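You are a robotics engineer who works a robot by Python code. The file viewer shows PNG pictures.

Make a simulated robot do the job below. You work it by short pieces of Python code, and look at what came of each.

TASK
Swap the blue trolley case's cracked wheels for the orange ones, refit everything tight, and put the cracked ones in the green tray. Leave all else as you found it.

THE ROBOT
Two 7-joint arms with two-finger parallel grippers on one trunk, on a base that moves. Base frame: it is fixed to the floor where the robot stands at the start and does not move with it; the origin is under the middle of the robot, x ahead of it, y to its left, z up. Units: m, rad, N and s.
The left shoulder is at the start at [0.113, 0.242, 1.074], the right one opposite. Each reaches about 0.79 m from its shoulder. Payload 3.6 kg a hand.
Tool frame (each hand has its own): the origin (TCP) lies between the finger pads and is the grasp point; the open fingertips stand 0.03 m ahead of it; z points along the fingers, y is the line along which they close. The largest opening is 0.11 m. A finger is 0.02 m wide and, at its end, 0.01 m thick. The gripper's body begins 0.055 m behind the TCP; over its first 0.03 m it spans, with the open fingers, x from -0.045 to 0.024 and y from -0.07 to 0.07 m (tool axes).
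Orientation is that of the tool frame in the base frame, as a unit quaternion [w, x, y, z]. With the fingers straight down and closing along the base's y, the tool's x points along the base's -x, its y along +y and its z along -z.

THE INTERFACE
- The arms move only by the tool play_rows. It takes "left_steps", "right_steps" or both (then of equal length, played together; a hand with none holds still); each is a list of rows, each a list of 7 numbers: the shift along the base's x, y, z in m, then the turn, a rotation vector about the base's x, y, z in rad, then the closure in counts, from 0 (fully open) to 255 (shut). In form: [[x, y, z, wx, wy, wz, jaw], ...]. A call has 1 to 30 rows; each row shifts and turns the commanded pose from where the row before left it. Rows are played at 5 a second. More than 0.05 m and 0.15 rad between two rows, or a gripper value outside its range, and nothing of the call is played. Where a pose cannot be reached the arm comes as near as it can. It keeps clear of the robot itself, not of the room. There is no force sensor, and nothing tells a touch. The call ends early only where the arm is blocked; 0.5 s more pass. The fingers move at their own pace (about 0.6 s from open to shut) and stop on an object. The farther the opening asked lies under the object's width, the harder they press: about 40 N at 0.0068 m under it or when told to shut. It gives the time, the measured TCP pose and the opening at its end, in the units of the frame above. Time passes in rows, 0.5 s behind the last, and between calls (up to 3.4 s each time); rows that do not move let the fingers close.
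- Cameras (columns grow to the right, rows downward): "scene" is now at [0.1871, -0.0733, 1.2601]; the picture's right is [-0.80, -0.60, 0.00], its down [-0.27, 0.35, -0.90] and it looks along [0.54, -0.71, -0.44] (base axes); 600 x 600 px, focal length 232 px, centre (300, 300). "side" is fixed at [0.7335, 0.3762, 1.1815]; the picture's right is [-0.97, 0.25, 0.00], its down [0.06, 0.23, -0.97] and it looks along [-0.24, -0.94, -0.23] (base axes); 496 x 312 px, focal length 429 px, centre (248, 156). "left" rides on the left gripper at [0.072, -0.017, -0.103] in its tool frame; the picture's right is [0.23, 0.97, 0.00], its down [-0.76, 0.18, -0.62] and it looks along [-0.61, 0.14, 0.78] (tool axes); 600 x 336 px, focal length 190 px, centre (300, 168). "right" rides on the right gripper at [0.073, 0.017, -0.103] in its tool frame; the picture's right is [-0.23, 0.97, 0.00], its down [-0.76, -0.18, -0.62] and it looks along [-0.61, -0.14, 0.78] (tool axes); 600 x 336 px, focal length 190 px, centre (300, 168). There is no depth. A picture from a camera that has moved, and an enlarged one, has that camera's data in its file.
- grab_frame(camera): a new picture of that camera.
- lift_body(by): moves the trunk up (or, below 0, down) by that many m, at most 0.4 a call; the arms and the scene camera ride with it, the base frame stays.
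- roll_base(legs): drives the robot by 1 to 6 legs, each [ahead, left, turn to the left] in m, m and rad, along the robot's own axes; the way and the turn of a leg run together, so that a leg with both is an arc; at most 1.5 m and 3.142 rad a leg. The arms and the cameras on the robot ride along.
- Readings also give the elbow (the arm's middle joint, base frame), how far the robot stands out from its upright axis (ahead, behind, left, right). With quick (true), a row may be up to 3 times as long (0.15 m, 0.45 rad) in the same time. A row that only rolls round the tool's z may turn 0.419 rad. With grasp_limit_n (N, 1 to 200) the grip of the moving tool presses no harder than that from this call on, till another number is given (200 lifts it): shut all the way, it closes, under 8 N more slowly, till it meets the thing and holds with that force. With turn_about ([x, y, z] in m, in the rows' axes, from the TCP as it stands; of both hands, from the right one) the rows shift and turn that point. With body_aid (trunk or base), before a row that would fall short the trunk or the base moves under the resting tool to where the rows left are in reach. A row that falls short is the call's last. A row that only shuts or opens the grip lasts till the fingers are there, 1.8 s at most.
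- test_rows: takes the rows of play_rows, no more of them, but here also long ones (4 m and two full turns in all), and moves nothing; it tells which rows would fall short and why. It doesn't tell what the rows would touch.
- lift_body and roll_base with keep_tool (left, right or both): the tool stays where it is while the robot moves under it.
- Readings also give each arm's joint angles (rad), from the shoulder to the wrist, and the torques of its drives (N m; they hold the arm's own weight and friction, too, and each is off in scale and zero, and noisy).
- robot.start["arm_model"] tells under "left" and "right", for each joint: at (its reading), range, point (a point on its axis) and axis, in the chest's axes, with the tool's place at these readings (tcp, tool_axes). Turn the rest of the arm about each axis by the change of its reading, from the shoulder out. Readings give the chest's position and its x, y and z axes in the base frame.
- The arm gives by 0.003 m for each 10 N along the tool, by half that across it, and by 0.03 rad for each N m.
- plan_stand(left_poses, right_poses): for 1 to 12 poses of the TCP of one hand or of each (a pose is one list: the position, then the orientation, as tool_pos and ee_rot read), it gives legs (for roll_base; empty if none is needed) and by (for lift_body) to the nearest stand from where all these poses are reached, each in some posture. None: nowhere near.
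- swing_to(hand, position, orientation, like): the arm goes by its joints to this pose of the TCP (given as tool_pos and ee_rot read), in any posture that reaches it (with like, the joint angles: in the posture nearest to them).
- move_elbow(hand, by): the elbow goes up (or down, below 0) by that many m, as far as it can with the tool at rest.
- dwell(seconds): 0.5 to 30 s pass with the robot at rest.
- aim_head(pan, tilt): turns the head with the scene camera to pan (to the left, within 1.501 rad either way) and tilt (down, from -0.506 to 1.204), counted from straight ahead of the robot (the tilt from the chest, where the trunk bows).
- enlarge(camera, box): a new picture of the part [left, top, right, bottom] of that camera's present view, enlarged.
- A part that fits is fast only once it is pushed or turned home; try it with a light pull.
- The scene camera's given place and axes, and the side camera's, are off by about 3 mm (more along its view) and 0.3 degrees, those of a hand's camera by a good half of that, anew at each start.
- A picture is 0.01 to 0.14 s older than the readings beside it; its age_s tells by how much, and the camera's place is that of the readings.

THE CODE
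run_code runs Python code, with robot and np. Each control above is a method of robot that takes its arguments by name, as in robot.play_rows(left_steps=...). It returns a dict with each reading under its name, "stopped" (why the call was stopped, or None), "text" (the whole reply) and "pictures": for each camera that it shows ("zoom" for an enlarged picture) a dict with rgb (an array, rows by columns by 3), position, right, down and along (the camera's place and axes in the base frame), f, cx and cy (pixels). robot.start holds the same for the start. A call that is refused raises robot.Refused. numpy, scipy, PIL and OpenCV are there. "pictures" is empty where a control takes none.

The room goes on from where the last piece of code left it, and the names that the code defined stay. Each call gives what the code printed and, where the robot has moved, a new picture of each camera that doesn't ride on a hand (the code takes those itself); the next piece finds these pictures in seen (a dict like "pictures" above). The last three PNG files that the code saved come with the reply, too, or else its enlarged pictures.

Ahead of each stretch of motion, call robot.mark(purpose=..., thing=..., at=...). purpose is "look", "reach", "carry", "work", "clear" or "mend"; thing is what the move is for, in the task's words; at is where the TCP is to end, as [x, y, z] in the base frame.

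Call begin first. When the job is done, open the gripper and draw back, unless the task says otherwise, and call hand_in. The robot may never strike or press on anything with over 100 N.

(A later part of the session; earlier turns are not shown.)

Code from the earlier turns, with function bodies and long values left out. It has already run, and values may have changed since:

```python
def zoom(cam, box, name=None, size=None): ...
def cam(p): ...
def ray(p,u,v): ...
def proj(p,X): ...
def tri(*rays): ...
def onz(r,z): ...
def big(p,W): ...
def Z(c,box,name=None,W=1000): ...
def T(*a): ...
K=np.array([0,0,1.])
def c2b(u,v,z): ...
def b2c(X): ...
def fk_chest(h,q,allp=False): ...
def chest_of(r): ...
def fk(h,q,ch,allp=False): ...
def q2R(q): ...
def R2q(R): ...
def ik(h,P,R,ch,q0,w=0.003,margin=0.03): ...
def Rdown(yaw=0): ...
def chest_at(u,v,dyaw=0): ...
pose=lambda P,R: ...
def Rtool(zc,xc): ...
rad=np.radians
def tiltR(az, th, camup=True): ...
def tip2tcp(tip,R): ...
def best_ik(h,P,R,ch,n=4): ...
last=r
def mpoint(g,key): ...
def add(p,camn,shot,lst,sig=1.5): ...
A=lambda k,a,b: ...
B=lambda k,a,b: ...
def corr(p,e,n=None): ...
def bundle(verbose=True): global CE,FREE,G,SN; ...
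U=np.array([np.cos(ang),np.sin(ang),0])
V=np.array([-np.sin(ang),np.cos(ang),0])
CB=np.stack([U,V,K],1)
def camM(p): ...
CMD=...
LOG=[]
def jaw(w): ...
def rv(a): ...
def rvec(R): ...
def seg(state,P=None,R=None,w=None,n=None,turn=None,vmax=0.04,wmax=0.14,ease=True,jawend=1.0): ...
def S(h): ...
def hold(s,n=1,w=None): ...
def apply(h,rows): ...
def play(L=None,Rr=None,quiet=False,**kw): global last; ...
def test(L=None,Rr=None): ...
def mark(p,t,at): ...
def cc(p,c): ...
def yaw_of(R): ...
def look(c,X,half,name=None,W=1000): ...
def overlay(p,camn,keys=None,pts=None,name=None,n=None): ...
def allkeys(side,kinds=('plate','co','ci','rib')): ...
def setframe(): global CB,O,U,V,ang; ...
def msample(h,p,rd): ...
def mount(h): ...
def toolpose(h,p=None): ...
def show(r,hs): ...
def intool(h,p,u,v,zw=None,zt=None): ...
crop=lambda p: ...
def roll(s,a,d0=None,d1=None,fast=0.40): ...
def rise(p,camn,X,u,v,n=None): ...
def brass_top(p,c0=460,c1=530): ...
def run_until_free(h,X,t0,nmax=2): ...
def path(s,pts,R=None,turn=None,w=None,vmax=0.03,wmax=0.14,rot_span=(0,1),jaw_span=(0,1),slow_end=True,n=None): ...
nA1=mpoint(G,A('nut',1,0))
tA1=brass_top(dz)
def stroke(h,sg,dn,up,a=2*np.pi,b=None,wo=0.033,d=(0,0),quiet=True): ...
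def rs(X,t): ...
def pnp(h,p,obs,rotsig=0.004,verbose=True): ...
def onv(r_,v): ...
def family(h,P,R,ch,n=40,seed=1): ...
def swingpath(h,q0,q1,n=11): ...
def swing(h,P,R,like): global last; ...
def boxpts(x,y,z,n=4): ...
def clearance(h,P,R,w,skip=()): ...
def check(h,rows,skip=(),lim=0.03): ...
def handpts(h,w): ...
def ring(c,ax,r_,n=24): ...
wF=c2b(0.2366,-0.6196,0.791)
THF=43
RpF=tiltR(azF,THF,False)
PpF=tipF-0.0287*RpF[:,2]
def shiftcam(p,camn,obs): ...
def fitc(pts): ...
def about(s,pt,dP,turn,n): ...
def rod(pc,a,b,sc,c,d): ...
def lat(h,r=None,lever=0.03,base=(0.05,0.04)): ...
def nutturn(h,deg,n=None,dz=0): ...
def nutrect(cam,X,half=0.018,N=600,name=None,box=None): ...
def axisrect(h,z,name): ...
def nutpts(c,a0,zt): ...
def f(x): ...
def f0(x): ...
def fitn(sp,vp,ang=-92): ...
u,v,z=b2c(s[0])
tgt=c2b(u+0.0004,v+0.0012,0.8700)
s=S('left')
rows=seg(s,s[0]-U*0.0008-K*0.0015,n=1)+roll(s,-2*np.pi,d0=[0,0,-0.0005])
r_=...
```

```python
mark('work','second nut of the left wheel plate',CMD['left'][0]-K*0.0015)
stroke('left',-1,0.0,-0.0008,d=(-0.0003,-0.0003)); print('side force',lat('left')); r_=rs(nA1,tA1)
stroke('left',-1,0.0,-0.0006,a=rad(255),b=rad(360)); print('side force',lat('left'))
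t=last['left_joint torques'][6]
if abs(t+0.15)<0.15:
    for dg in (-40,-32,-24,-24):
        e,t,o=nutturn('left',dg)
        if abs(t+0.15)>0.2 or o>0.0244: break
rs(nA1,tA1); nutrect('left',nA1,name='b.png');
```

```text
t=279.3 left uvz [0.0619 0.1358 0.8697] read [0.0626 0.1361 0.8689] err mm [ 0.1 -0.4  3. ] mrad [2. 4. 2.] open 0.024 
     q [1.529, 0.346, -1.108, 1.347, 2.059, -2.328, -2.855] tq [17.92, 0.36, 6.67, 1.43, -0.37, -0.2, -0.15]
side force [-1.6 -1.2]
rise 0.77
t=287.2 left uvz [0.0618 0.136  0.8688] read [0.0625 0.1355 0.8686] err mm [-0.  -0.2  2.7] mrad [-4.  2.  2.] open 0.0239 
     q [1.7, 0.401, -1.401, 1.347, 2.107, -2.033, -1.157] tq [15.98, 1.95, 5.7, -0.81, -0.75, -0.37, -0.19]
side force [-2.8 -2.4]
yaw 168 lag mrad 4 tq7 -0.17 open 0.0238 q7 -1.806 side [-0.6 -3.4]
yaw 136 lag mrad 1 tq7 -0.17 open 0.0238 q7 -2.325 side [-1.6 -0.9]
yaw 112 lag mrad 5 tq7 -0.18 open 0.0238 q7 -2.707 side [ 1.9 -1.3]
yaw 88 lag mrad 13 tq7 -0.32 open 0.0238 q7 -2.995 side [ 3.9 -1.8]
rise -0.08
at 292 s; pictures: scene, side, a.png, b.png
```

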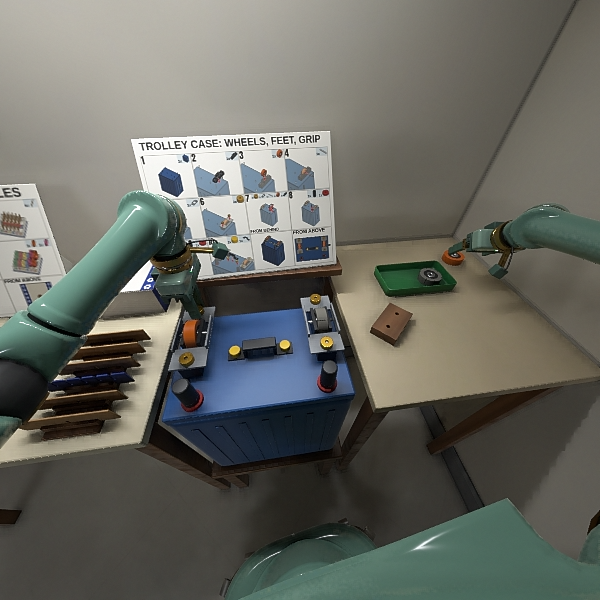

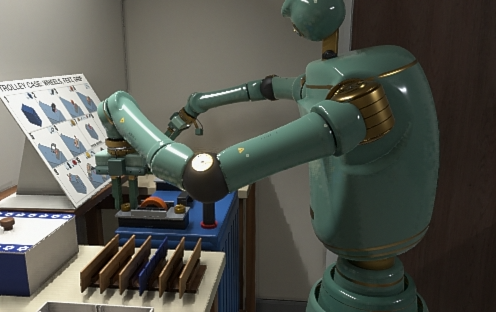

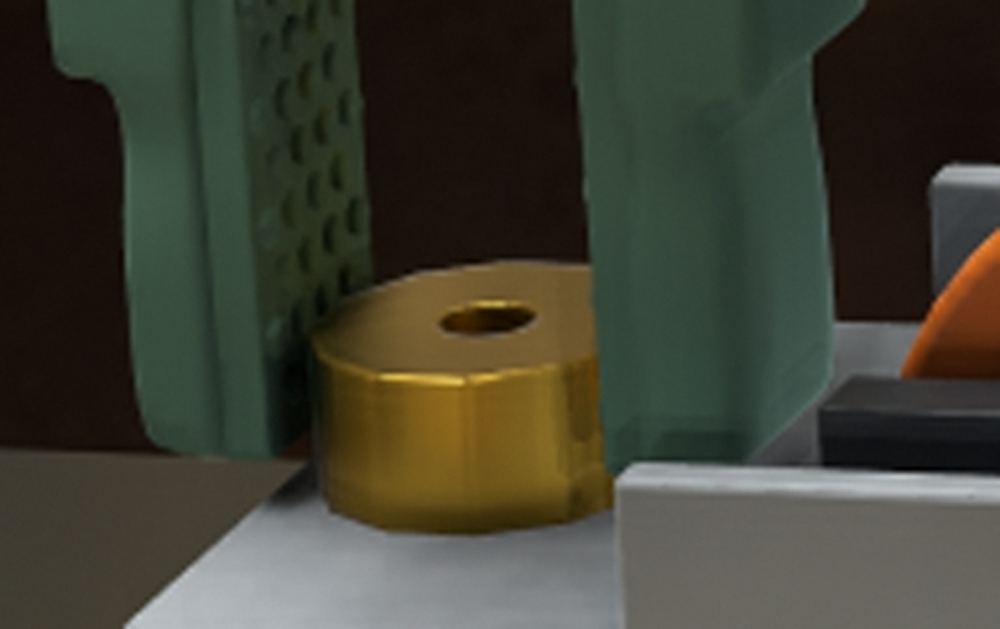

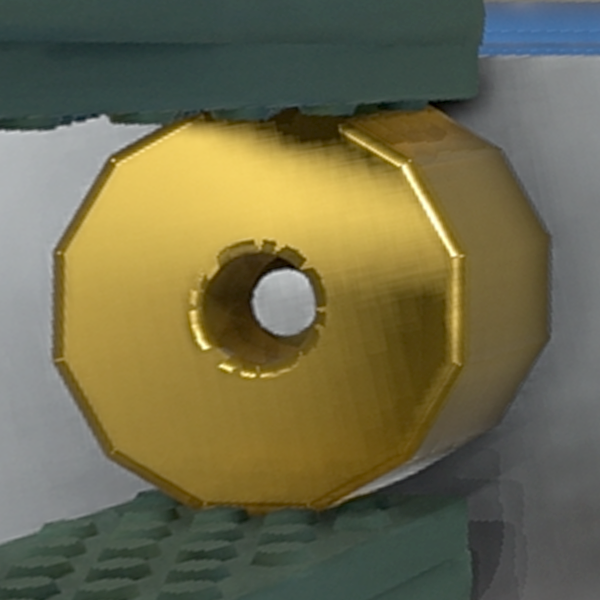

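```python
s=S('left'); rows=hold(s,1,w=0.033)+roll(s,rad(122)); play(rows,quiet=True)
s=S('left'); rows=hold(s,1,w=0.012)+seg(s,turn=[0,0,rad(-16)],n=3,ease=False); play(rows)
for dg in (-8,-8,-8,-8):
    if last['left_opening']>0.0244: break
    e,t,o=nutturn('left',dg)
rs(nA1,tA1); nutrect('left',nA1,name='b.png');
```

```text
t=295.1 left uvz [0.0616 0.1365 0.8687] read [0.0627 0.136  0.8687] err mm [-0.2  0.3  2.6] mrad [ 1. -1. 15.] open 0.0239 
     q [1.602, 0.377, -1.237, 1.349, 2.07, -2.19, -1.318] tq [16.16, 0.13, 5.54, 1.17, 0.21, -0.44, -0.59]
yaw -174 lag mrad 15 tq7 -0.44 open 0.0242 q7 -1.449 side [ 1.1 -1.1]
yaw 178 lag mrad 6 tq7 -0.31 open 0.0243 q7 -1.587 side [ 0.2 -0.7]
yaw 170 lag mrad 15 tq7 -0.42 open 0.0239 q7 -1.707 side [ 2.6 -3.6]
yaw 162 lag mrad 18 tq7 -0.57 open 0.0242 q7 -1.833 side [ 2.3 -3. ]
rise -2.69
at 297 s; pictures: scene, side, a.png, b.png
```

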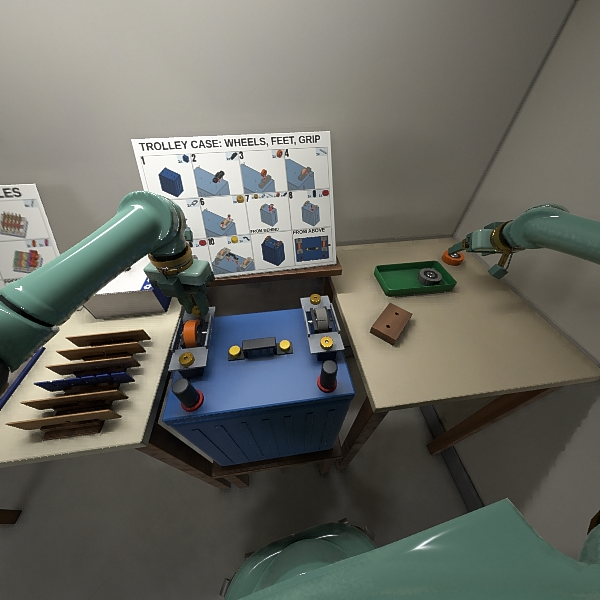

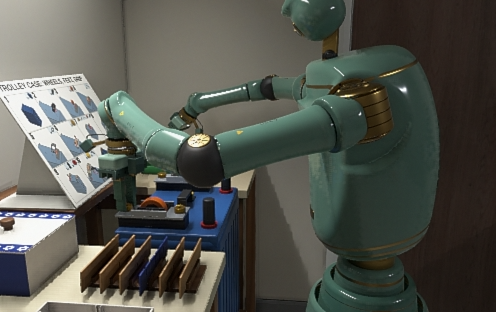

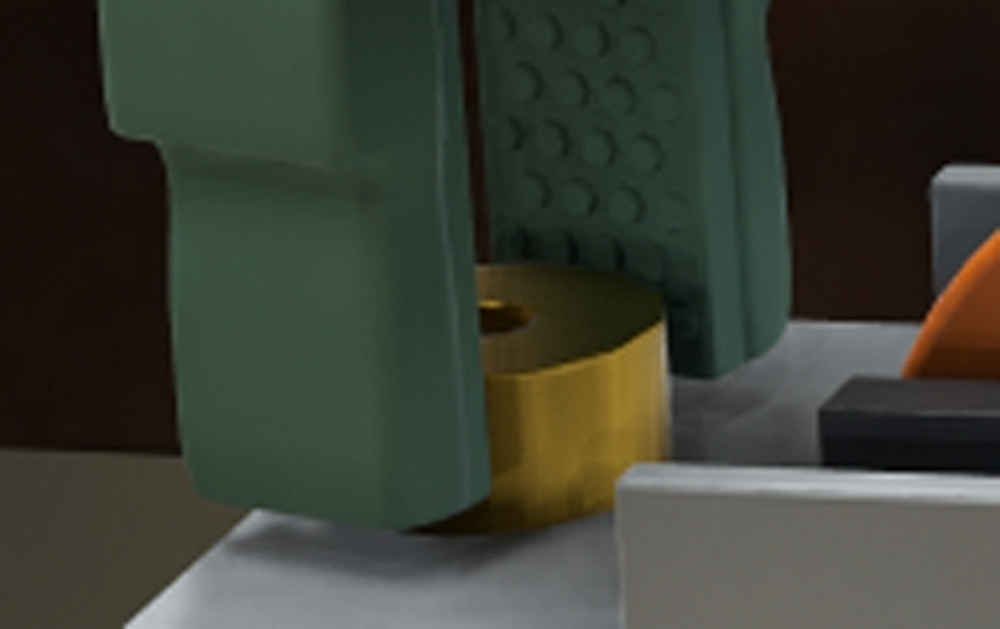

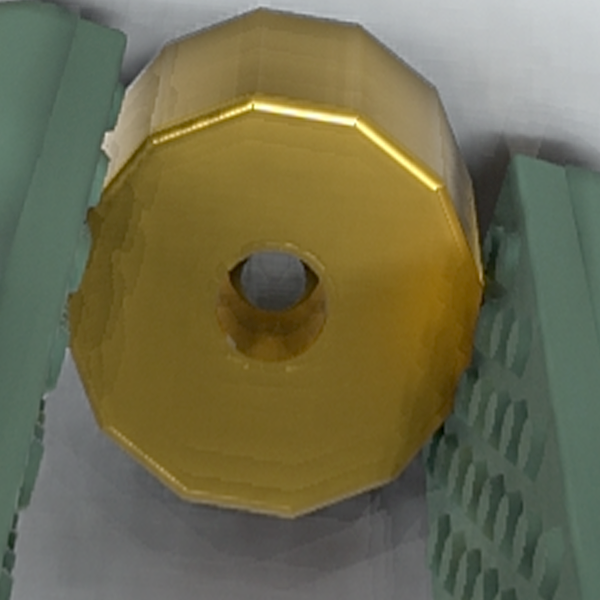

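```python
s=S('left'); tgt=c2b(0.04,0.21,0.945)
y0=np.degrees(yaw_of(s[1]))-360; print(y0)
rows=hold(s,1,w=0.036)
rows+=path(s,[c2b(0.062,0.138,0.905),c2b(0.055,0.16,0.93),tgt],turn=[0,0,rad(90-y0)],rot_span=(0.08,1),vmax=0.03,wmax=0.42)
print(len(rows),check('left',rows,skip=('case',))); t_=test(rows); print(t_)
if t_.startswith('every'):
    mark('clear','second nut of the left wheel plate',tgt); play(rows,quick=True)
look('side',c2b(0,-0.135,0.84),35,'a.png'); look('scene',c2b(0,0.135,0.84),70,'b.png'); look('scene',c2b(0,-0.135,0.84),70,'c.png');
```

```text
-198.0
16 {'hA': (0.0, 0)}
every row is in reach
t=301.1 left uvz [0.0387 0.2117 0.9472] read [0.0395 0.211  0.9479] err mm [-1.3  1.7  2.2] mrad [-4.  3.  3.] open 0.0361 
     q [2.353, 0.513, -2.189, 1.473, 2.529, -1.555, 2.665] tq [16.33, -1.08, 5.45, -3.88, 0.16, -0.07, -0.09]
at 301 s; pictures: scene, side, a.png, b.png, c.png
```

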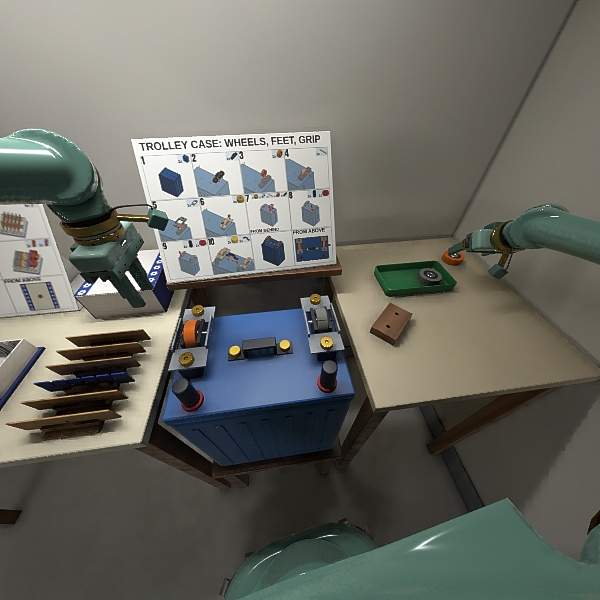

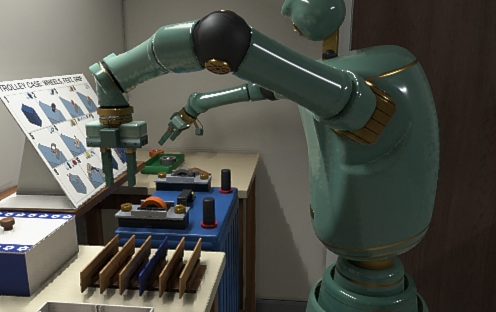

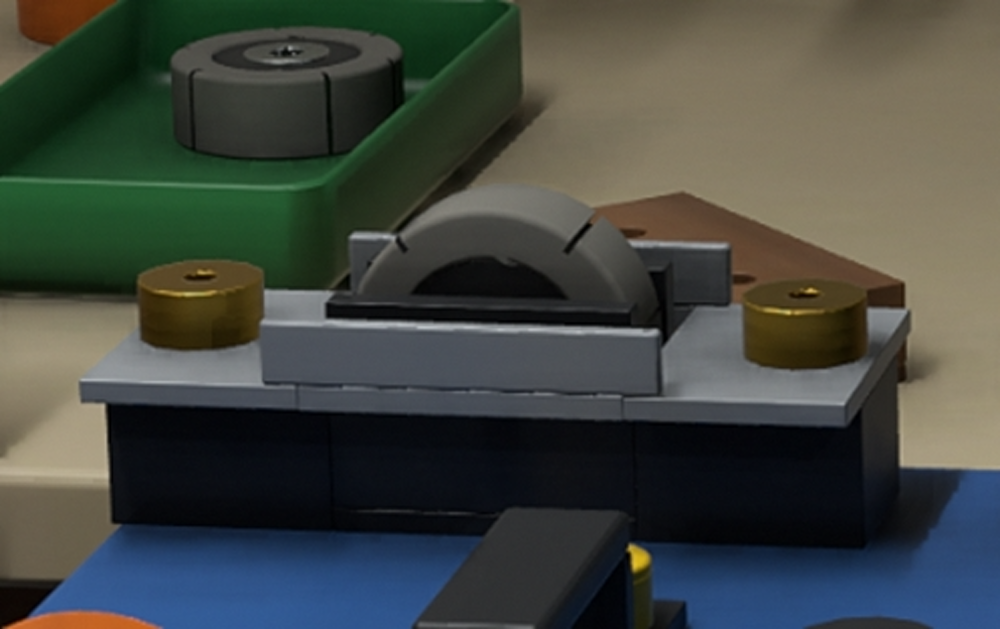

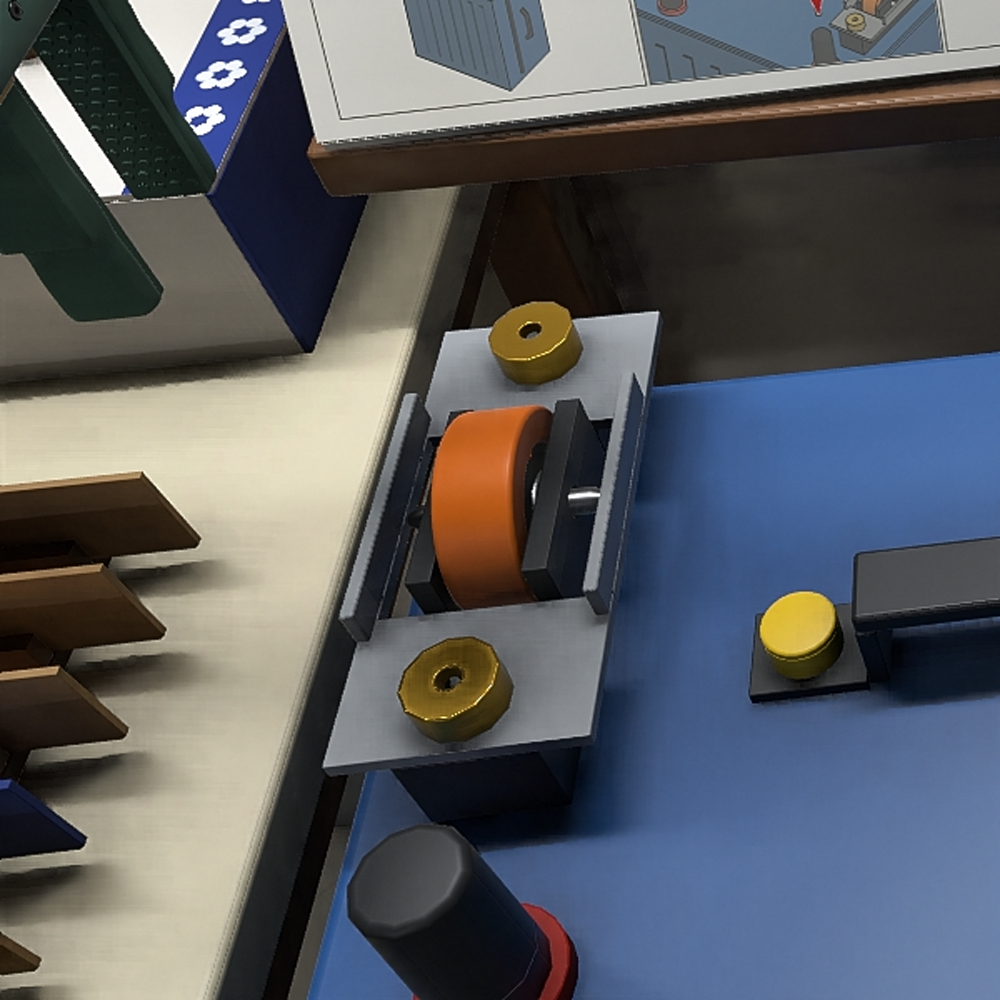

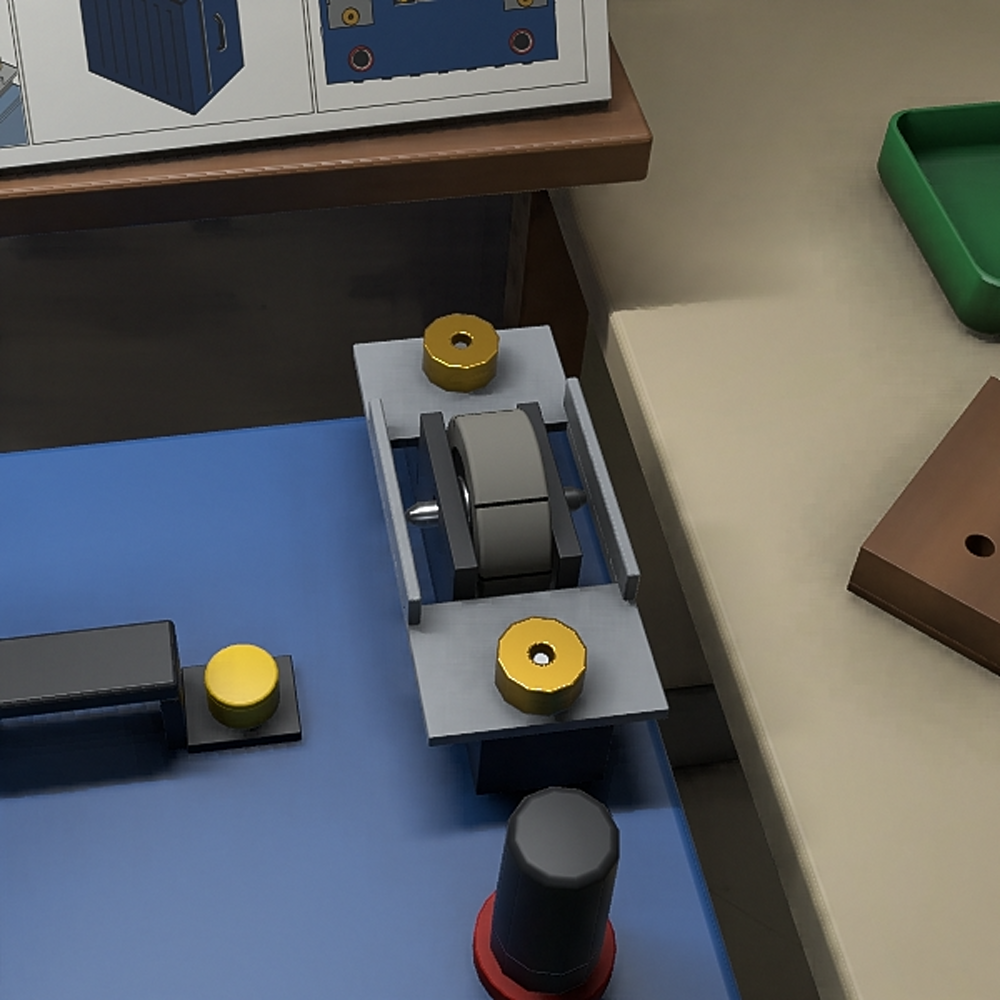

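```python
def rdesc(R):
    z=CB.T@R[:,2]; x=CB.T@R[:,0]; return np.round(z,2),np.round(x,2)
for i,(h,P,R,r) in enumerate(LOG):
    if h=='right':
        print(i,np.round(b2c(P),4),*rdesc(R),'act',np.round(CB.T@(np.array(r['right_tool_pos'])-P)*1000,1),r['right_opening'],r['right_joint angles'],r['time_s'])
s=S('right'); rows=seg(s,PpF,RpF,vmax=0.02)
print(len(rows),check('right',rows),test(None,rows))
print(rdesc(RpF),RpF.T@(wF-PpF))
```

```text
43 [-0.0057  0.1372  0.881 ] [ 0.17  0.   -0.98] [-0.98  0.   -0.17] act [-1.5  0.5 -1.8] 0.0368 [1.829, -0.255, -1.597, 1.073, 1.998, -1.852, 2.04] 130.8
44 [-0.0057  0.1372  0.8818] [ 0.17  0.   -0.98] [-0.98  0.   -0.17] act [ 0.3  0.  -0.7] 0.0214 [1.829, -0.255, -1.597, 1.07, 1.998, -1.854, 2.037] 131.5
45 [-0.0057  0.1372  0.9318] [ 0.17  0.   -0.98] [-0.98  0.   -0.17] act [-0.5  0.2 -0.5] 0.0214 [1.925, -0.257, -1.552, 1.059, 2.114, -1.939, 2.061] 133.0
46 [ 0.1479 -0.4616  0.8415] [ 0.17 -0.7  -0.7 ] [-0.98 -0.12 -0.12] act [-0.9  0.4  2.4] 0.0214 [1.67, 0.833, -1.644, 1.321, 1.463, -2.073, 1.281] 137.5
47 [ 0.1479 -0.4396  0.8435] [ 0.17 -0.7  -0.7 ] [-0.98 -0.12 -0.12] act [ 0.4 -0.5  0.6] 0.0362 [1.676, 0.798, -1.637, 1.333, 1.508, -2.121, 1.339] 139.0
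48 [ 0.2414 -0.3138  0.8701] [ 0.52  0.24 -0.82] [-0.74 -0.35 -0.57] act [-0.5  1.8  0. ] 0.0817 [1.553, 0.792, -1.223, 1.169, 1.649, -1.189, 0.346] 141.7
49 [ 0.2781 -0.2974  0.8135] [ 0.52  0.24 -0.82] [-0.74 -0.35 -0.57] act [-0.7  0.5 -0. ] 0.0817 [1.504, 0.583, -1.192, 0.81, 1.63, -1.07, 0.113] 143.2
50 [ 0.2781 -0.2974  0.8135] [ 0.52  0.24 -0.82] [-0.74 -0.35 -0.57] act [-0.7  0.6  0.3] 0.0496 [1.504, 0.583, -1.192, 0.81, 1.63, -1.07, 0.115] 143.7
51 [ 0.2112 -0.2875  0.8135] [ 0.51  0.27 -0.82] [-0.72 -0.38 -0.57] act [-1.1 -0.6  0.4] 0.0794 [1.438, 0.834, -1.253, 1.321, 1.539, -1.066, 0.387] 146.1
52 [ 0.2112 -0.2875  0.8135] [ 0.51  0.27 -0.82] [-0.72 -0.38 -0.57] act [-1.1 -0.6  1.1] 0.0587 [1.438, 0.833, -1.253, 1.318, 1.541, -1.068, 0.386] 146.6
53 [-0.04   -0.4969  0.8251] [-0.   -0.82 -0.57] [-0.   -0.57  0.82] act [ 0.4 -2.2 -1.8] 0.0587 [1.836, 1.173, -2.047, 1.995, 1.892, -2.567, 0.464] 151.5
54 [-0.04   -0.4969  0.8235] [-0.   -0.82 -0.57] [-0.   -0.57  0.82] act [ 1.5 -2.  -0.8] 0.0676 [1.831, 1.171, -2.046, 1.99, 1.887, -2.56, 0.459] 152.4
55 [-0.043  -0.4969  0.8235] [-0.   -0.82 -0.57] [-0.   -0.57  0.82] act [ 0.1  0.3 -0.3] 0.0778 [1.836, 1.175, -2.051, 2.0, 1.894, -2.569, 0.471] 154.1
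56 [-0.053  -0.5211  0.8931] [ 0.17  0.   -0.98] [-0.98  0.   -0.17] act [-2.4 -0.8 -1.4] 0.0384 [2.15, 1.738, -1.822, 1.977, 2.04, -1.787, 0.923] 159.8
57 [-0.0518 -0.5208  0.8546] [ 0.17  0.   -0.98] [-0.98  0.   -0.17] act [-0.1  0.9 -1.7] 0.0384 [2.089, 1.724, -1.895, 1.967, 1.925, -1.618, 0.86] 161.1
58 [-0.0518 -0.5208  0.8546] [ 0.17  0.   -0.98] [-0.98  0.   -0.17] act [ 1.1  1.7 -0. ] 0.0214 [2.089, 1.723, -1.895, 1.965, 1.927, -1.62, 0.862] 161.7
59 [-0.0065  0.1365  0.932 ] [ 0.17  0.   -0.98] [-0.98  0.   -0.17] act [-1.7  0.8 -3.1] 0.0217 [2.082, -0.262, -1.761, 1.087, 2.257, -1.731, 1.979] 165.6
60 [-0.0046  0.1354  0.902 ] [ 0.17  0.   -0.98] [-0.98  0.   -0.17] act [-0.8 -0.2 -0.7] 0.0217 [2.028, -0.255, -1.787, 1.098, 2.194, -1.682, 1.969] 167.2
61 [-0.0057  0.1354  0.8809] [ 0.17  0.   -0.98] [-0.98  0.   -0.17] act [-0.6 -0.  -0.3] 0.0217 [1.991, -0.258, -1.805, 1.103, 2.152, -1.649, 1.967] 168.5
62 [-0.0057  0.1354  0.9159] [ 0.17  0.   -0.98] [-0.98  0.   -0.17] act [-2.7  0.  -2.2] 0.0364 [2.051, -0.253, -1.77, 1.103, 2.218, -1.709, 1.981] 169.9
64 [ 0.1756 -0.6066  0.8627] [ 0.67 -0.14 -0.73] [-0.72  0.15 -0.68] act [-0.   1.6  0.8] 0.0843 [1.742, 1.279, -1.688, 1.196, 1.555, -0.759, 0.583] 174.9
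5 {'tray': (0.007, 4), 'rtable': (0.003, 4)} every row is in reach
(array([ 0.67, -0.14, -0.73]), array([-0.72,  0.15, -0.68])) [0.0033 0.     0.0249]
at 301 s; pictures: scene, side
```

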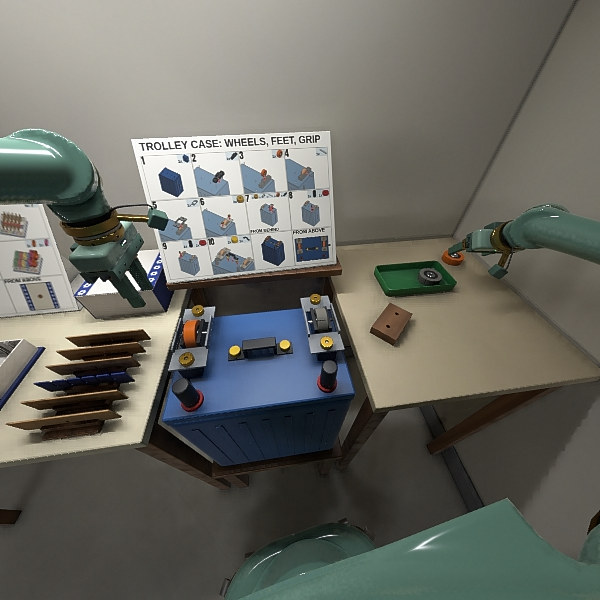

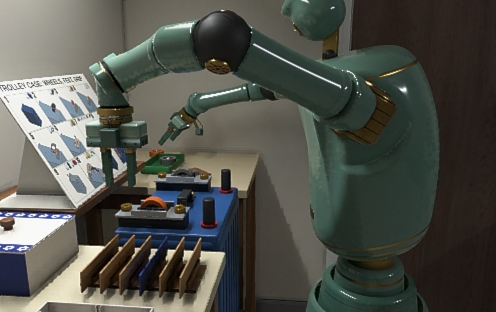

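```python
mark('reach','second orange wheel',PpF)
s=S('right'); rows=seg(s,PpF,RpF,vmax=0.02); play(None,rows)
p=Z('right',[150,40,450,208],None,W=1200)
th=np.linspace(0,2*np.pi,24,endpoint=False)
pts=[wF+K*0.011+0.03*(U*np.cos(t)+V*np.sin(t)) for t in th]+[wF+K*0.011]
overlay(p,'right',pts=pts,name='a.png'); look('scene',wF,45,'b.png'); look('side',wF,40,'c.png');
```

```text
t=303.2 right uvz [ 0.2194 -0.617   0.8124] read [ 0.2194 -0.6167  0.8128] err mm [-3.  -0.5  1. ] mrad [0. 5. 3.] open 0.0843 
     q [1.606, 1.028, -1.662, 0.745, 1.831, -0.63, 0.209] tq [14.12, 3.15, 5.5, -0.64, 0.19, 0.58, 0.11]
at 303 s; pictures: scene, side, a.png, b.png, c.png
```

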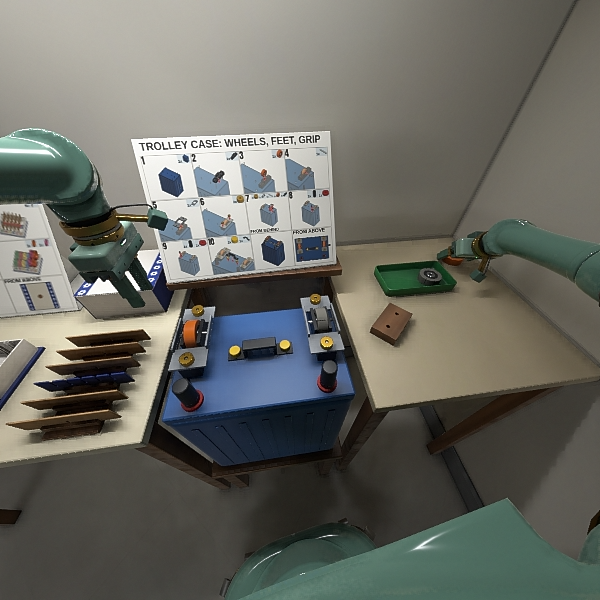

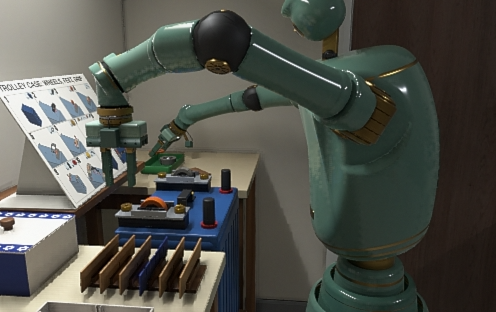

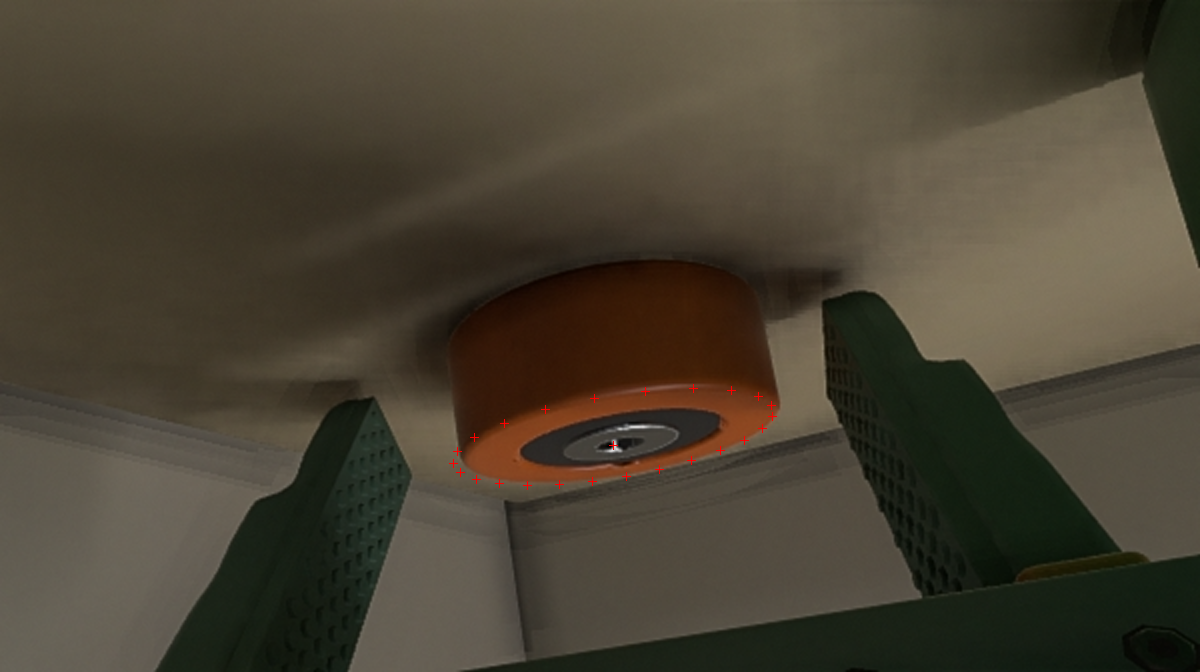

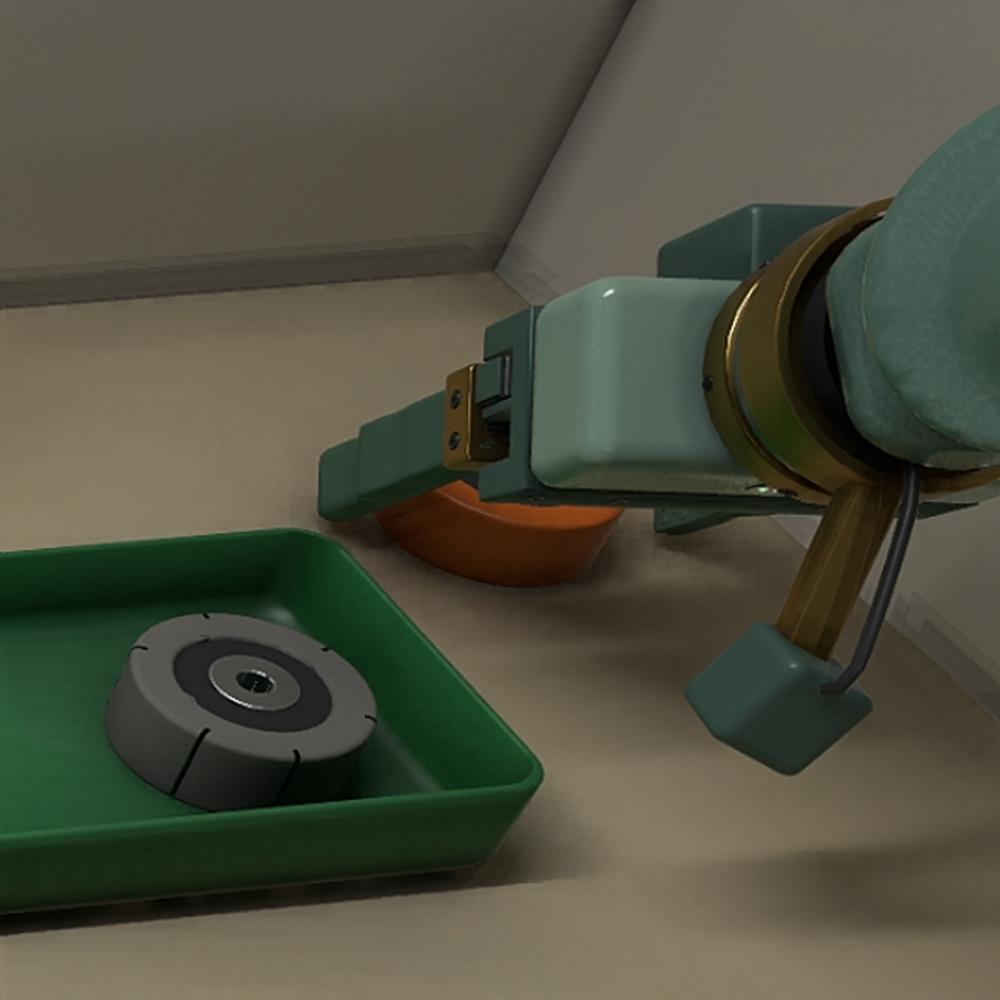

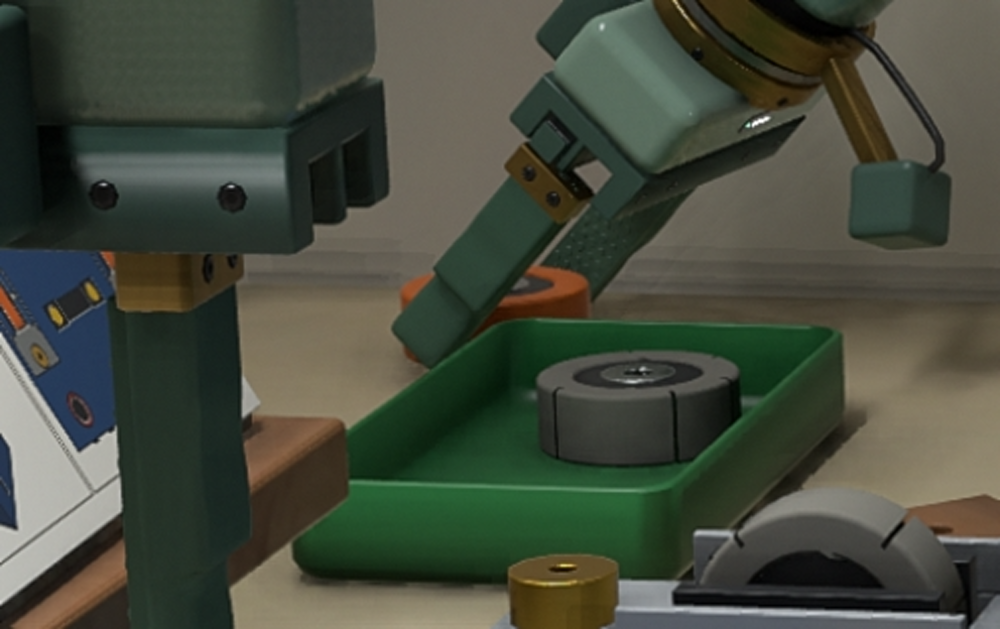

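```python
Pa,Ra=toolpose('right')
cw=Ra.T@(wF-(Pa+U*0.003-K*0.0005)); cw[1]=0; print(cw)
Rst=tiltR(-90,90-THF,True); wS=c2b(-0.04,-0.52,0.8105)
Pst=wS-Rst@cw; print(b2c(Pst),np.degrees(np.linalg.norm(rvec(Rst@RpF.T))),CB.T@rvec(Rst@RpF.T))
s=S('right'); r0=seg(s,s[0]+U*0.003-K*0.0005,n=1)+hold(s,1,w=0.05)
u,v,z=b2c(s[0]); pu,pv,pz=b2c(Pst)
rows=path(s,[c2b(u-0.008,v,z+0.04),c2b(0.15,-0.60,0.895),c2b(0.02,-0.53,0.895),c2b(pu,pv,pz+0.04),Pst+K*0.004],R=Rst,rot_span=(0.1,0.88),vmax=0.035)
print(len(rows),check('right',r0+rows)); print(test(None,r0+rows))
```

```text
[0.0036 0.     0.0252]
[-0.04   -0.4991  0.8251] 127.15374268007298 [-1.1028  1.3618  1.3618]
22 {'rtable': (0.003, 1), 'tray': (0.005, 0)}
every row is in reach
at 303 s; pictures: scene, side
```

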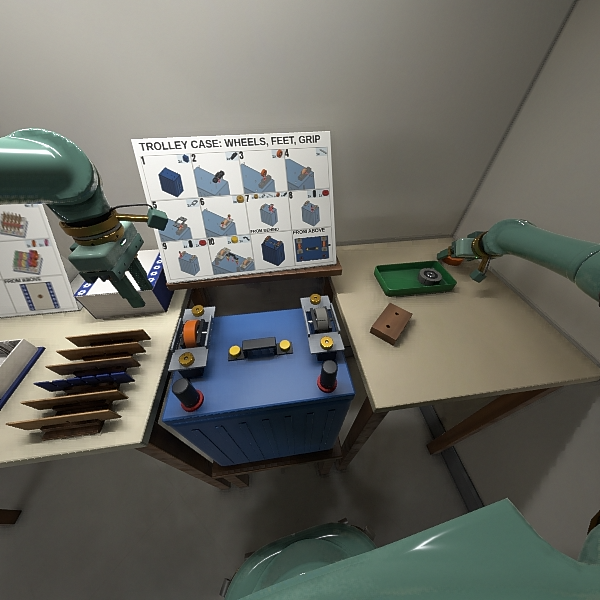

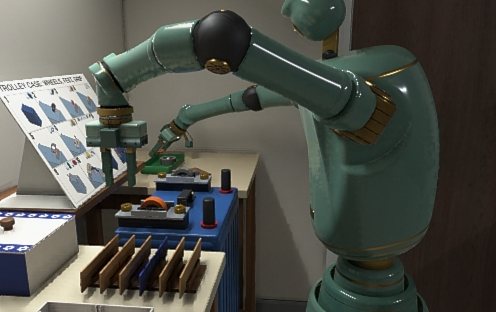

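```python
mark('reach','second orange wheel',CMD['right'][0]+U*0.003); play(None,r0)
assert 0.056<last['right_opening']<0.061
mark('carry','second orange wheel',Pst); play(None,rows)
p=Z('right',[150,40,450,208],'a.png',W=1200); look('scene',wS,45,'b.png'); look('side',wS,30,'c.png');
```

```text
t=303.9 right uvz [ 0.2237 -0.6167  0.8109] read [ 0.2227 -0.6184  0.8114] err mm [-1.7 -0.1 -0.1] mrad [-2. -3.  3.] open 0.0583 
     q [1.595, 1.009, -1.651, 0.716, 1.841, -0.621, 0.188] tq [14.72, 2.75, 4.81, -0.22, 0.13, 0.51, 0.22]
t=308.7 right uvz [-0.041  -0.4967  0.8289] read [-0.0419 -0.4978  0.8287] err mm [-1.   2.4 -0.2] mrad [ 0.  2. -4.] open 0.0583 
     q [1.969, 1.232, -2.11, 2.028, 1.834, -2.363, 0.271] tq [11.02, -1.09, 6.41, 0.97, -0.26, -0.45, 0.22]
at 309 s; pictures: scene, side, a.png, b.png, c.png
```

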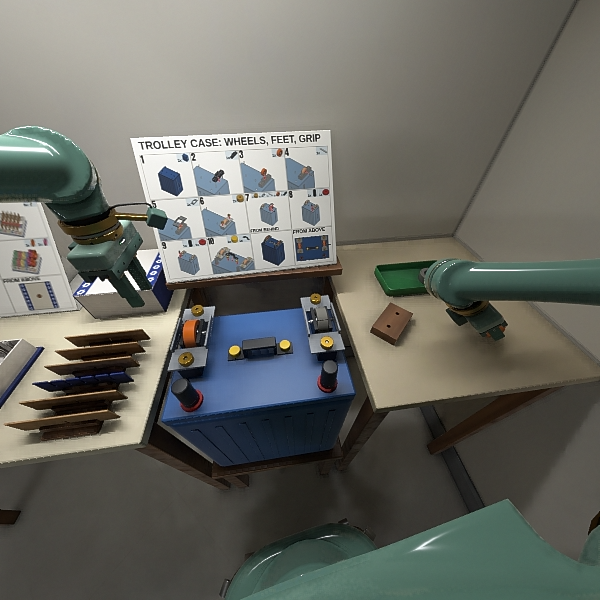

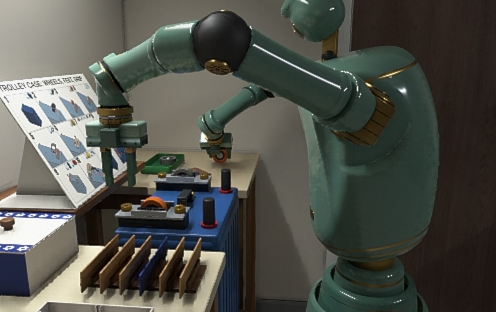

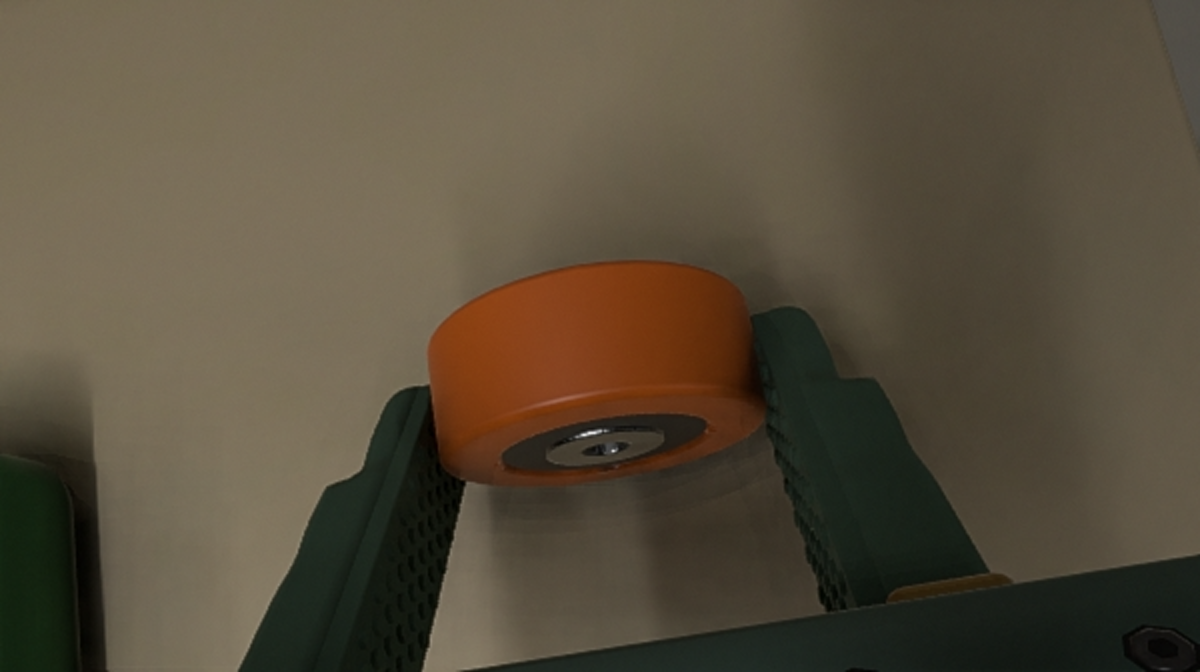

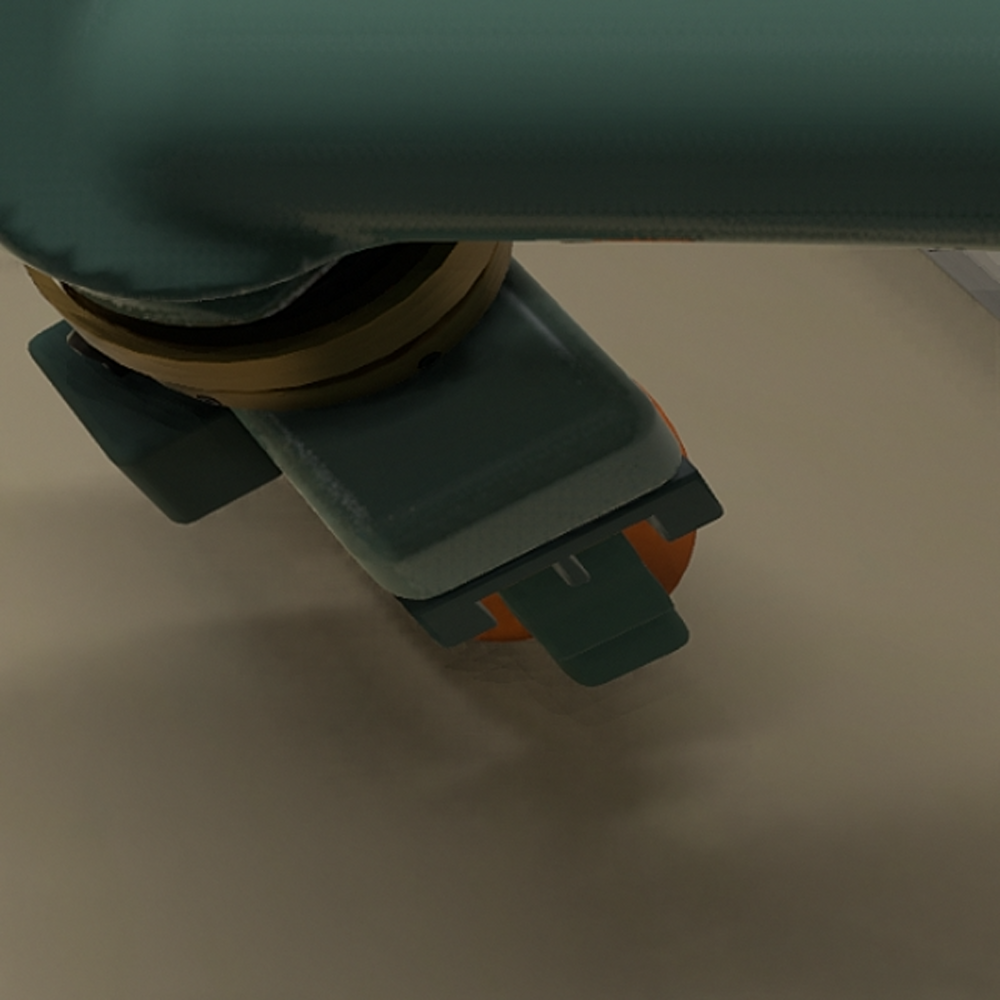

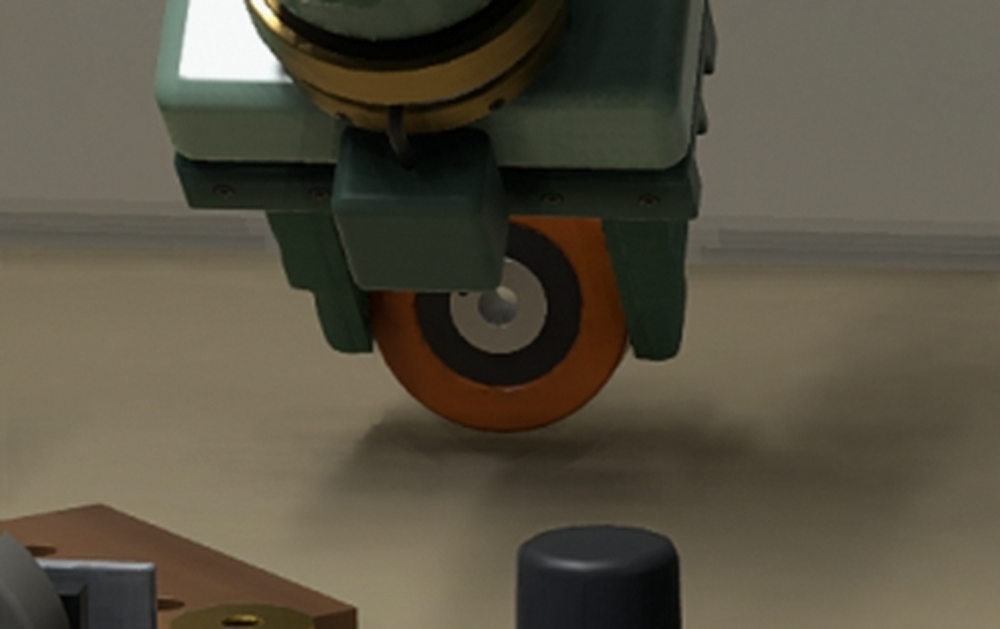

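```python
ps=look('side',wS,30)
X,e=tri(ray(cc(ps,'side'),498,305),ray(cc(p,'right'),605,448)); print(b2c(X),e)
dz=0.8098-X[2]; print(dz); assert -0.008<dz<0
s=S('right'); mark('carry','second orange wheel',s[0]+K*dz)
play(None,seg(s,s[0]+K*dz,n=2)+hold(s,1)+hold(s,1,w=0.066)+hold(s,1,w=0.080)+hold(s,3))
p=Z('right',[150,40,450,208],'a.png',W=1200); look('side',wS,30,'c.png');
```

```text
[-0.0421 -0.5058  0.8159] [1.0, 1.0]
-0.006127897022662476
t=310.8 right uvz [-0.0422 -0.4968  0.8224] read [-0.0417 -0.4986  0.8239] err mm [-2.2  2.3 -0.6] mrad [ 1.  3. -4.] open 0.0797 
     q [1.948, 1.229, -2.108, 2.018, 1.81, -2.34, 0.264] tq [10.75, -1.03, 6.2, 0.79, -0.23, -0.43, 0.14]
at 311 s; pictures: scene, side, a.png, c.png
```

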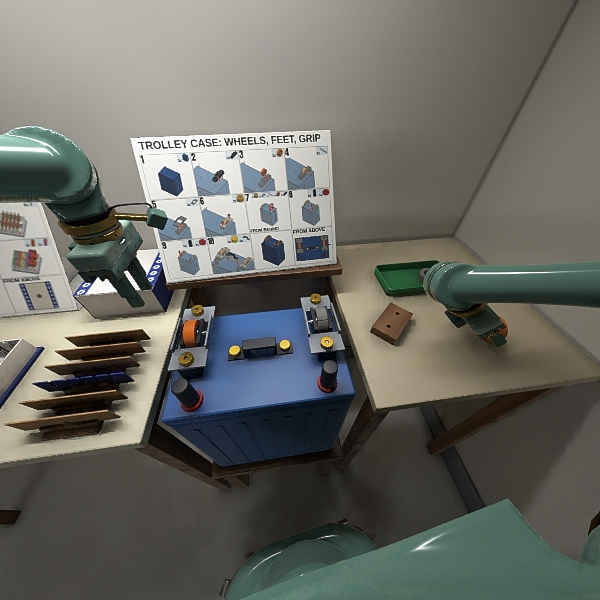

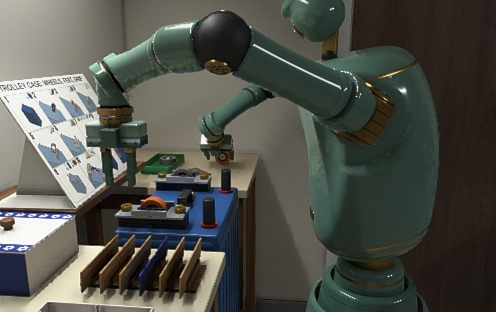

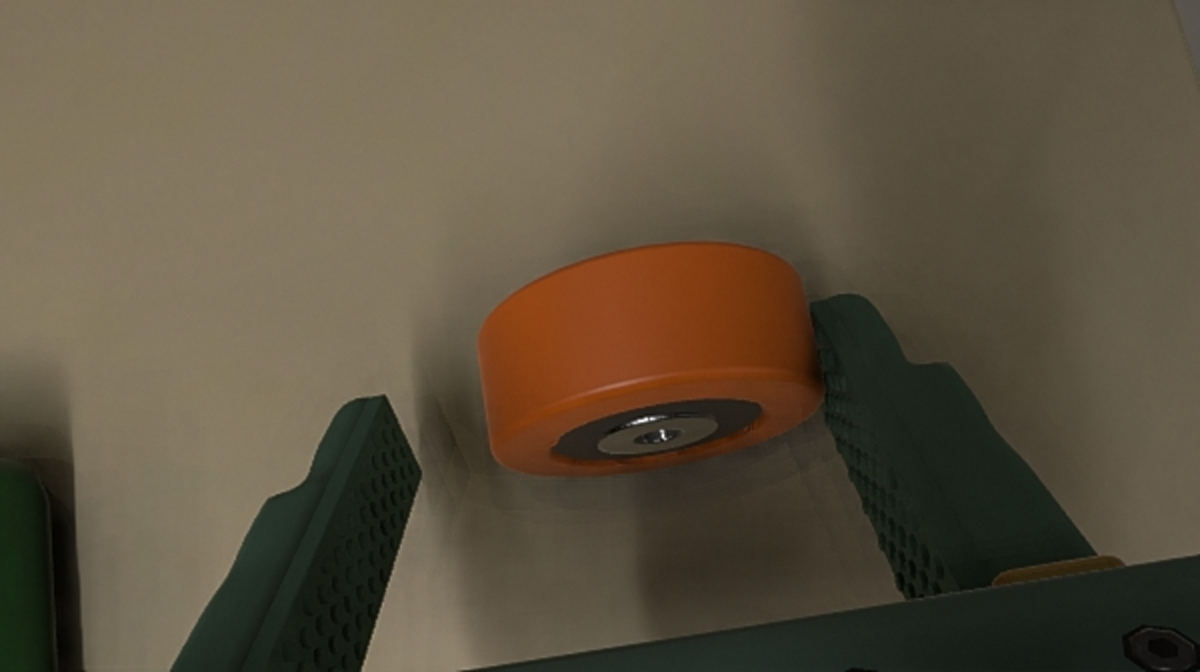

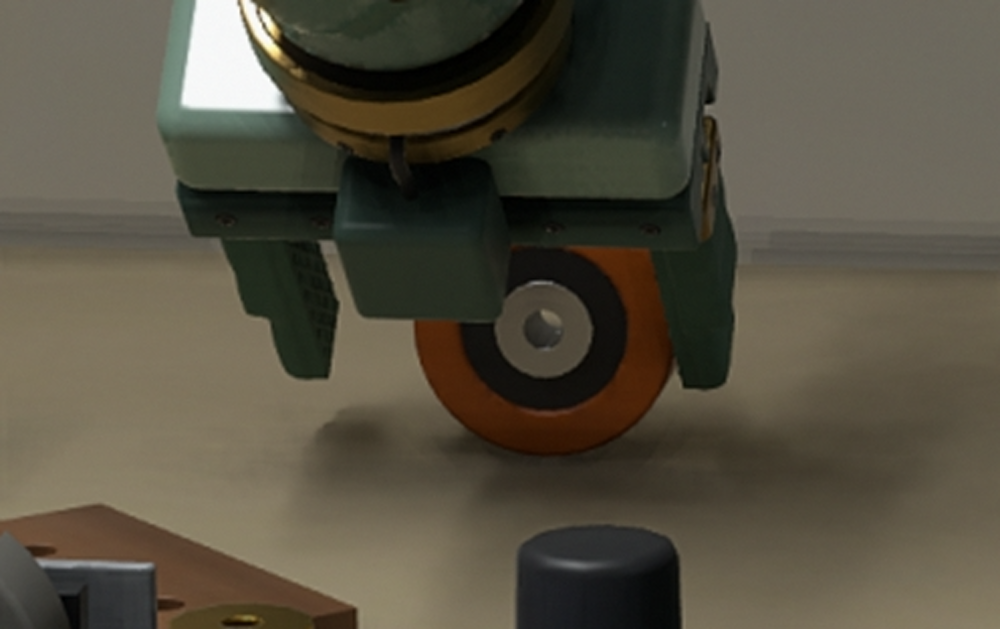

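```python
s=S('right'); mark('clear','second orange wheel',s[0]-U*0.008)
play(None,seg(s,s[0]-U*0.008,n=3,ease=False)+hold(s,3))
p=Z('right',[150,40,450,208],'a.png',W=1200); look('side',wS,30,'c.png');
```

```text
t=312.1 right uvz [-0.0488 -0.4994  0.8232] read [-0.049  -0.4981  0.8242] err mm [-0.8 -0.3  0.2] mrad [ 0.  2. -5.] open 0.0797 
     q [1.951, 1.248, -2.115, 2.046, 1.81, -2.353, 0.279] tq [10.78, -1.32, 6.33, 0.75, -0.22, -0.42, 0.12]
at 312 s; pictures: scene, side, a.png, c.png
```

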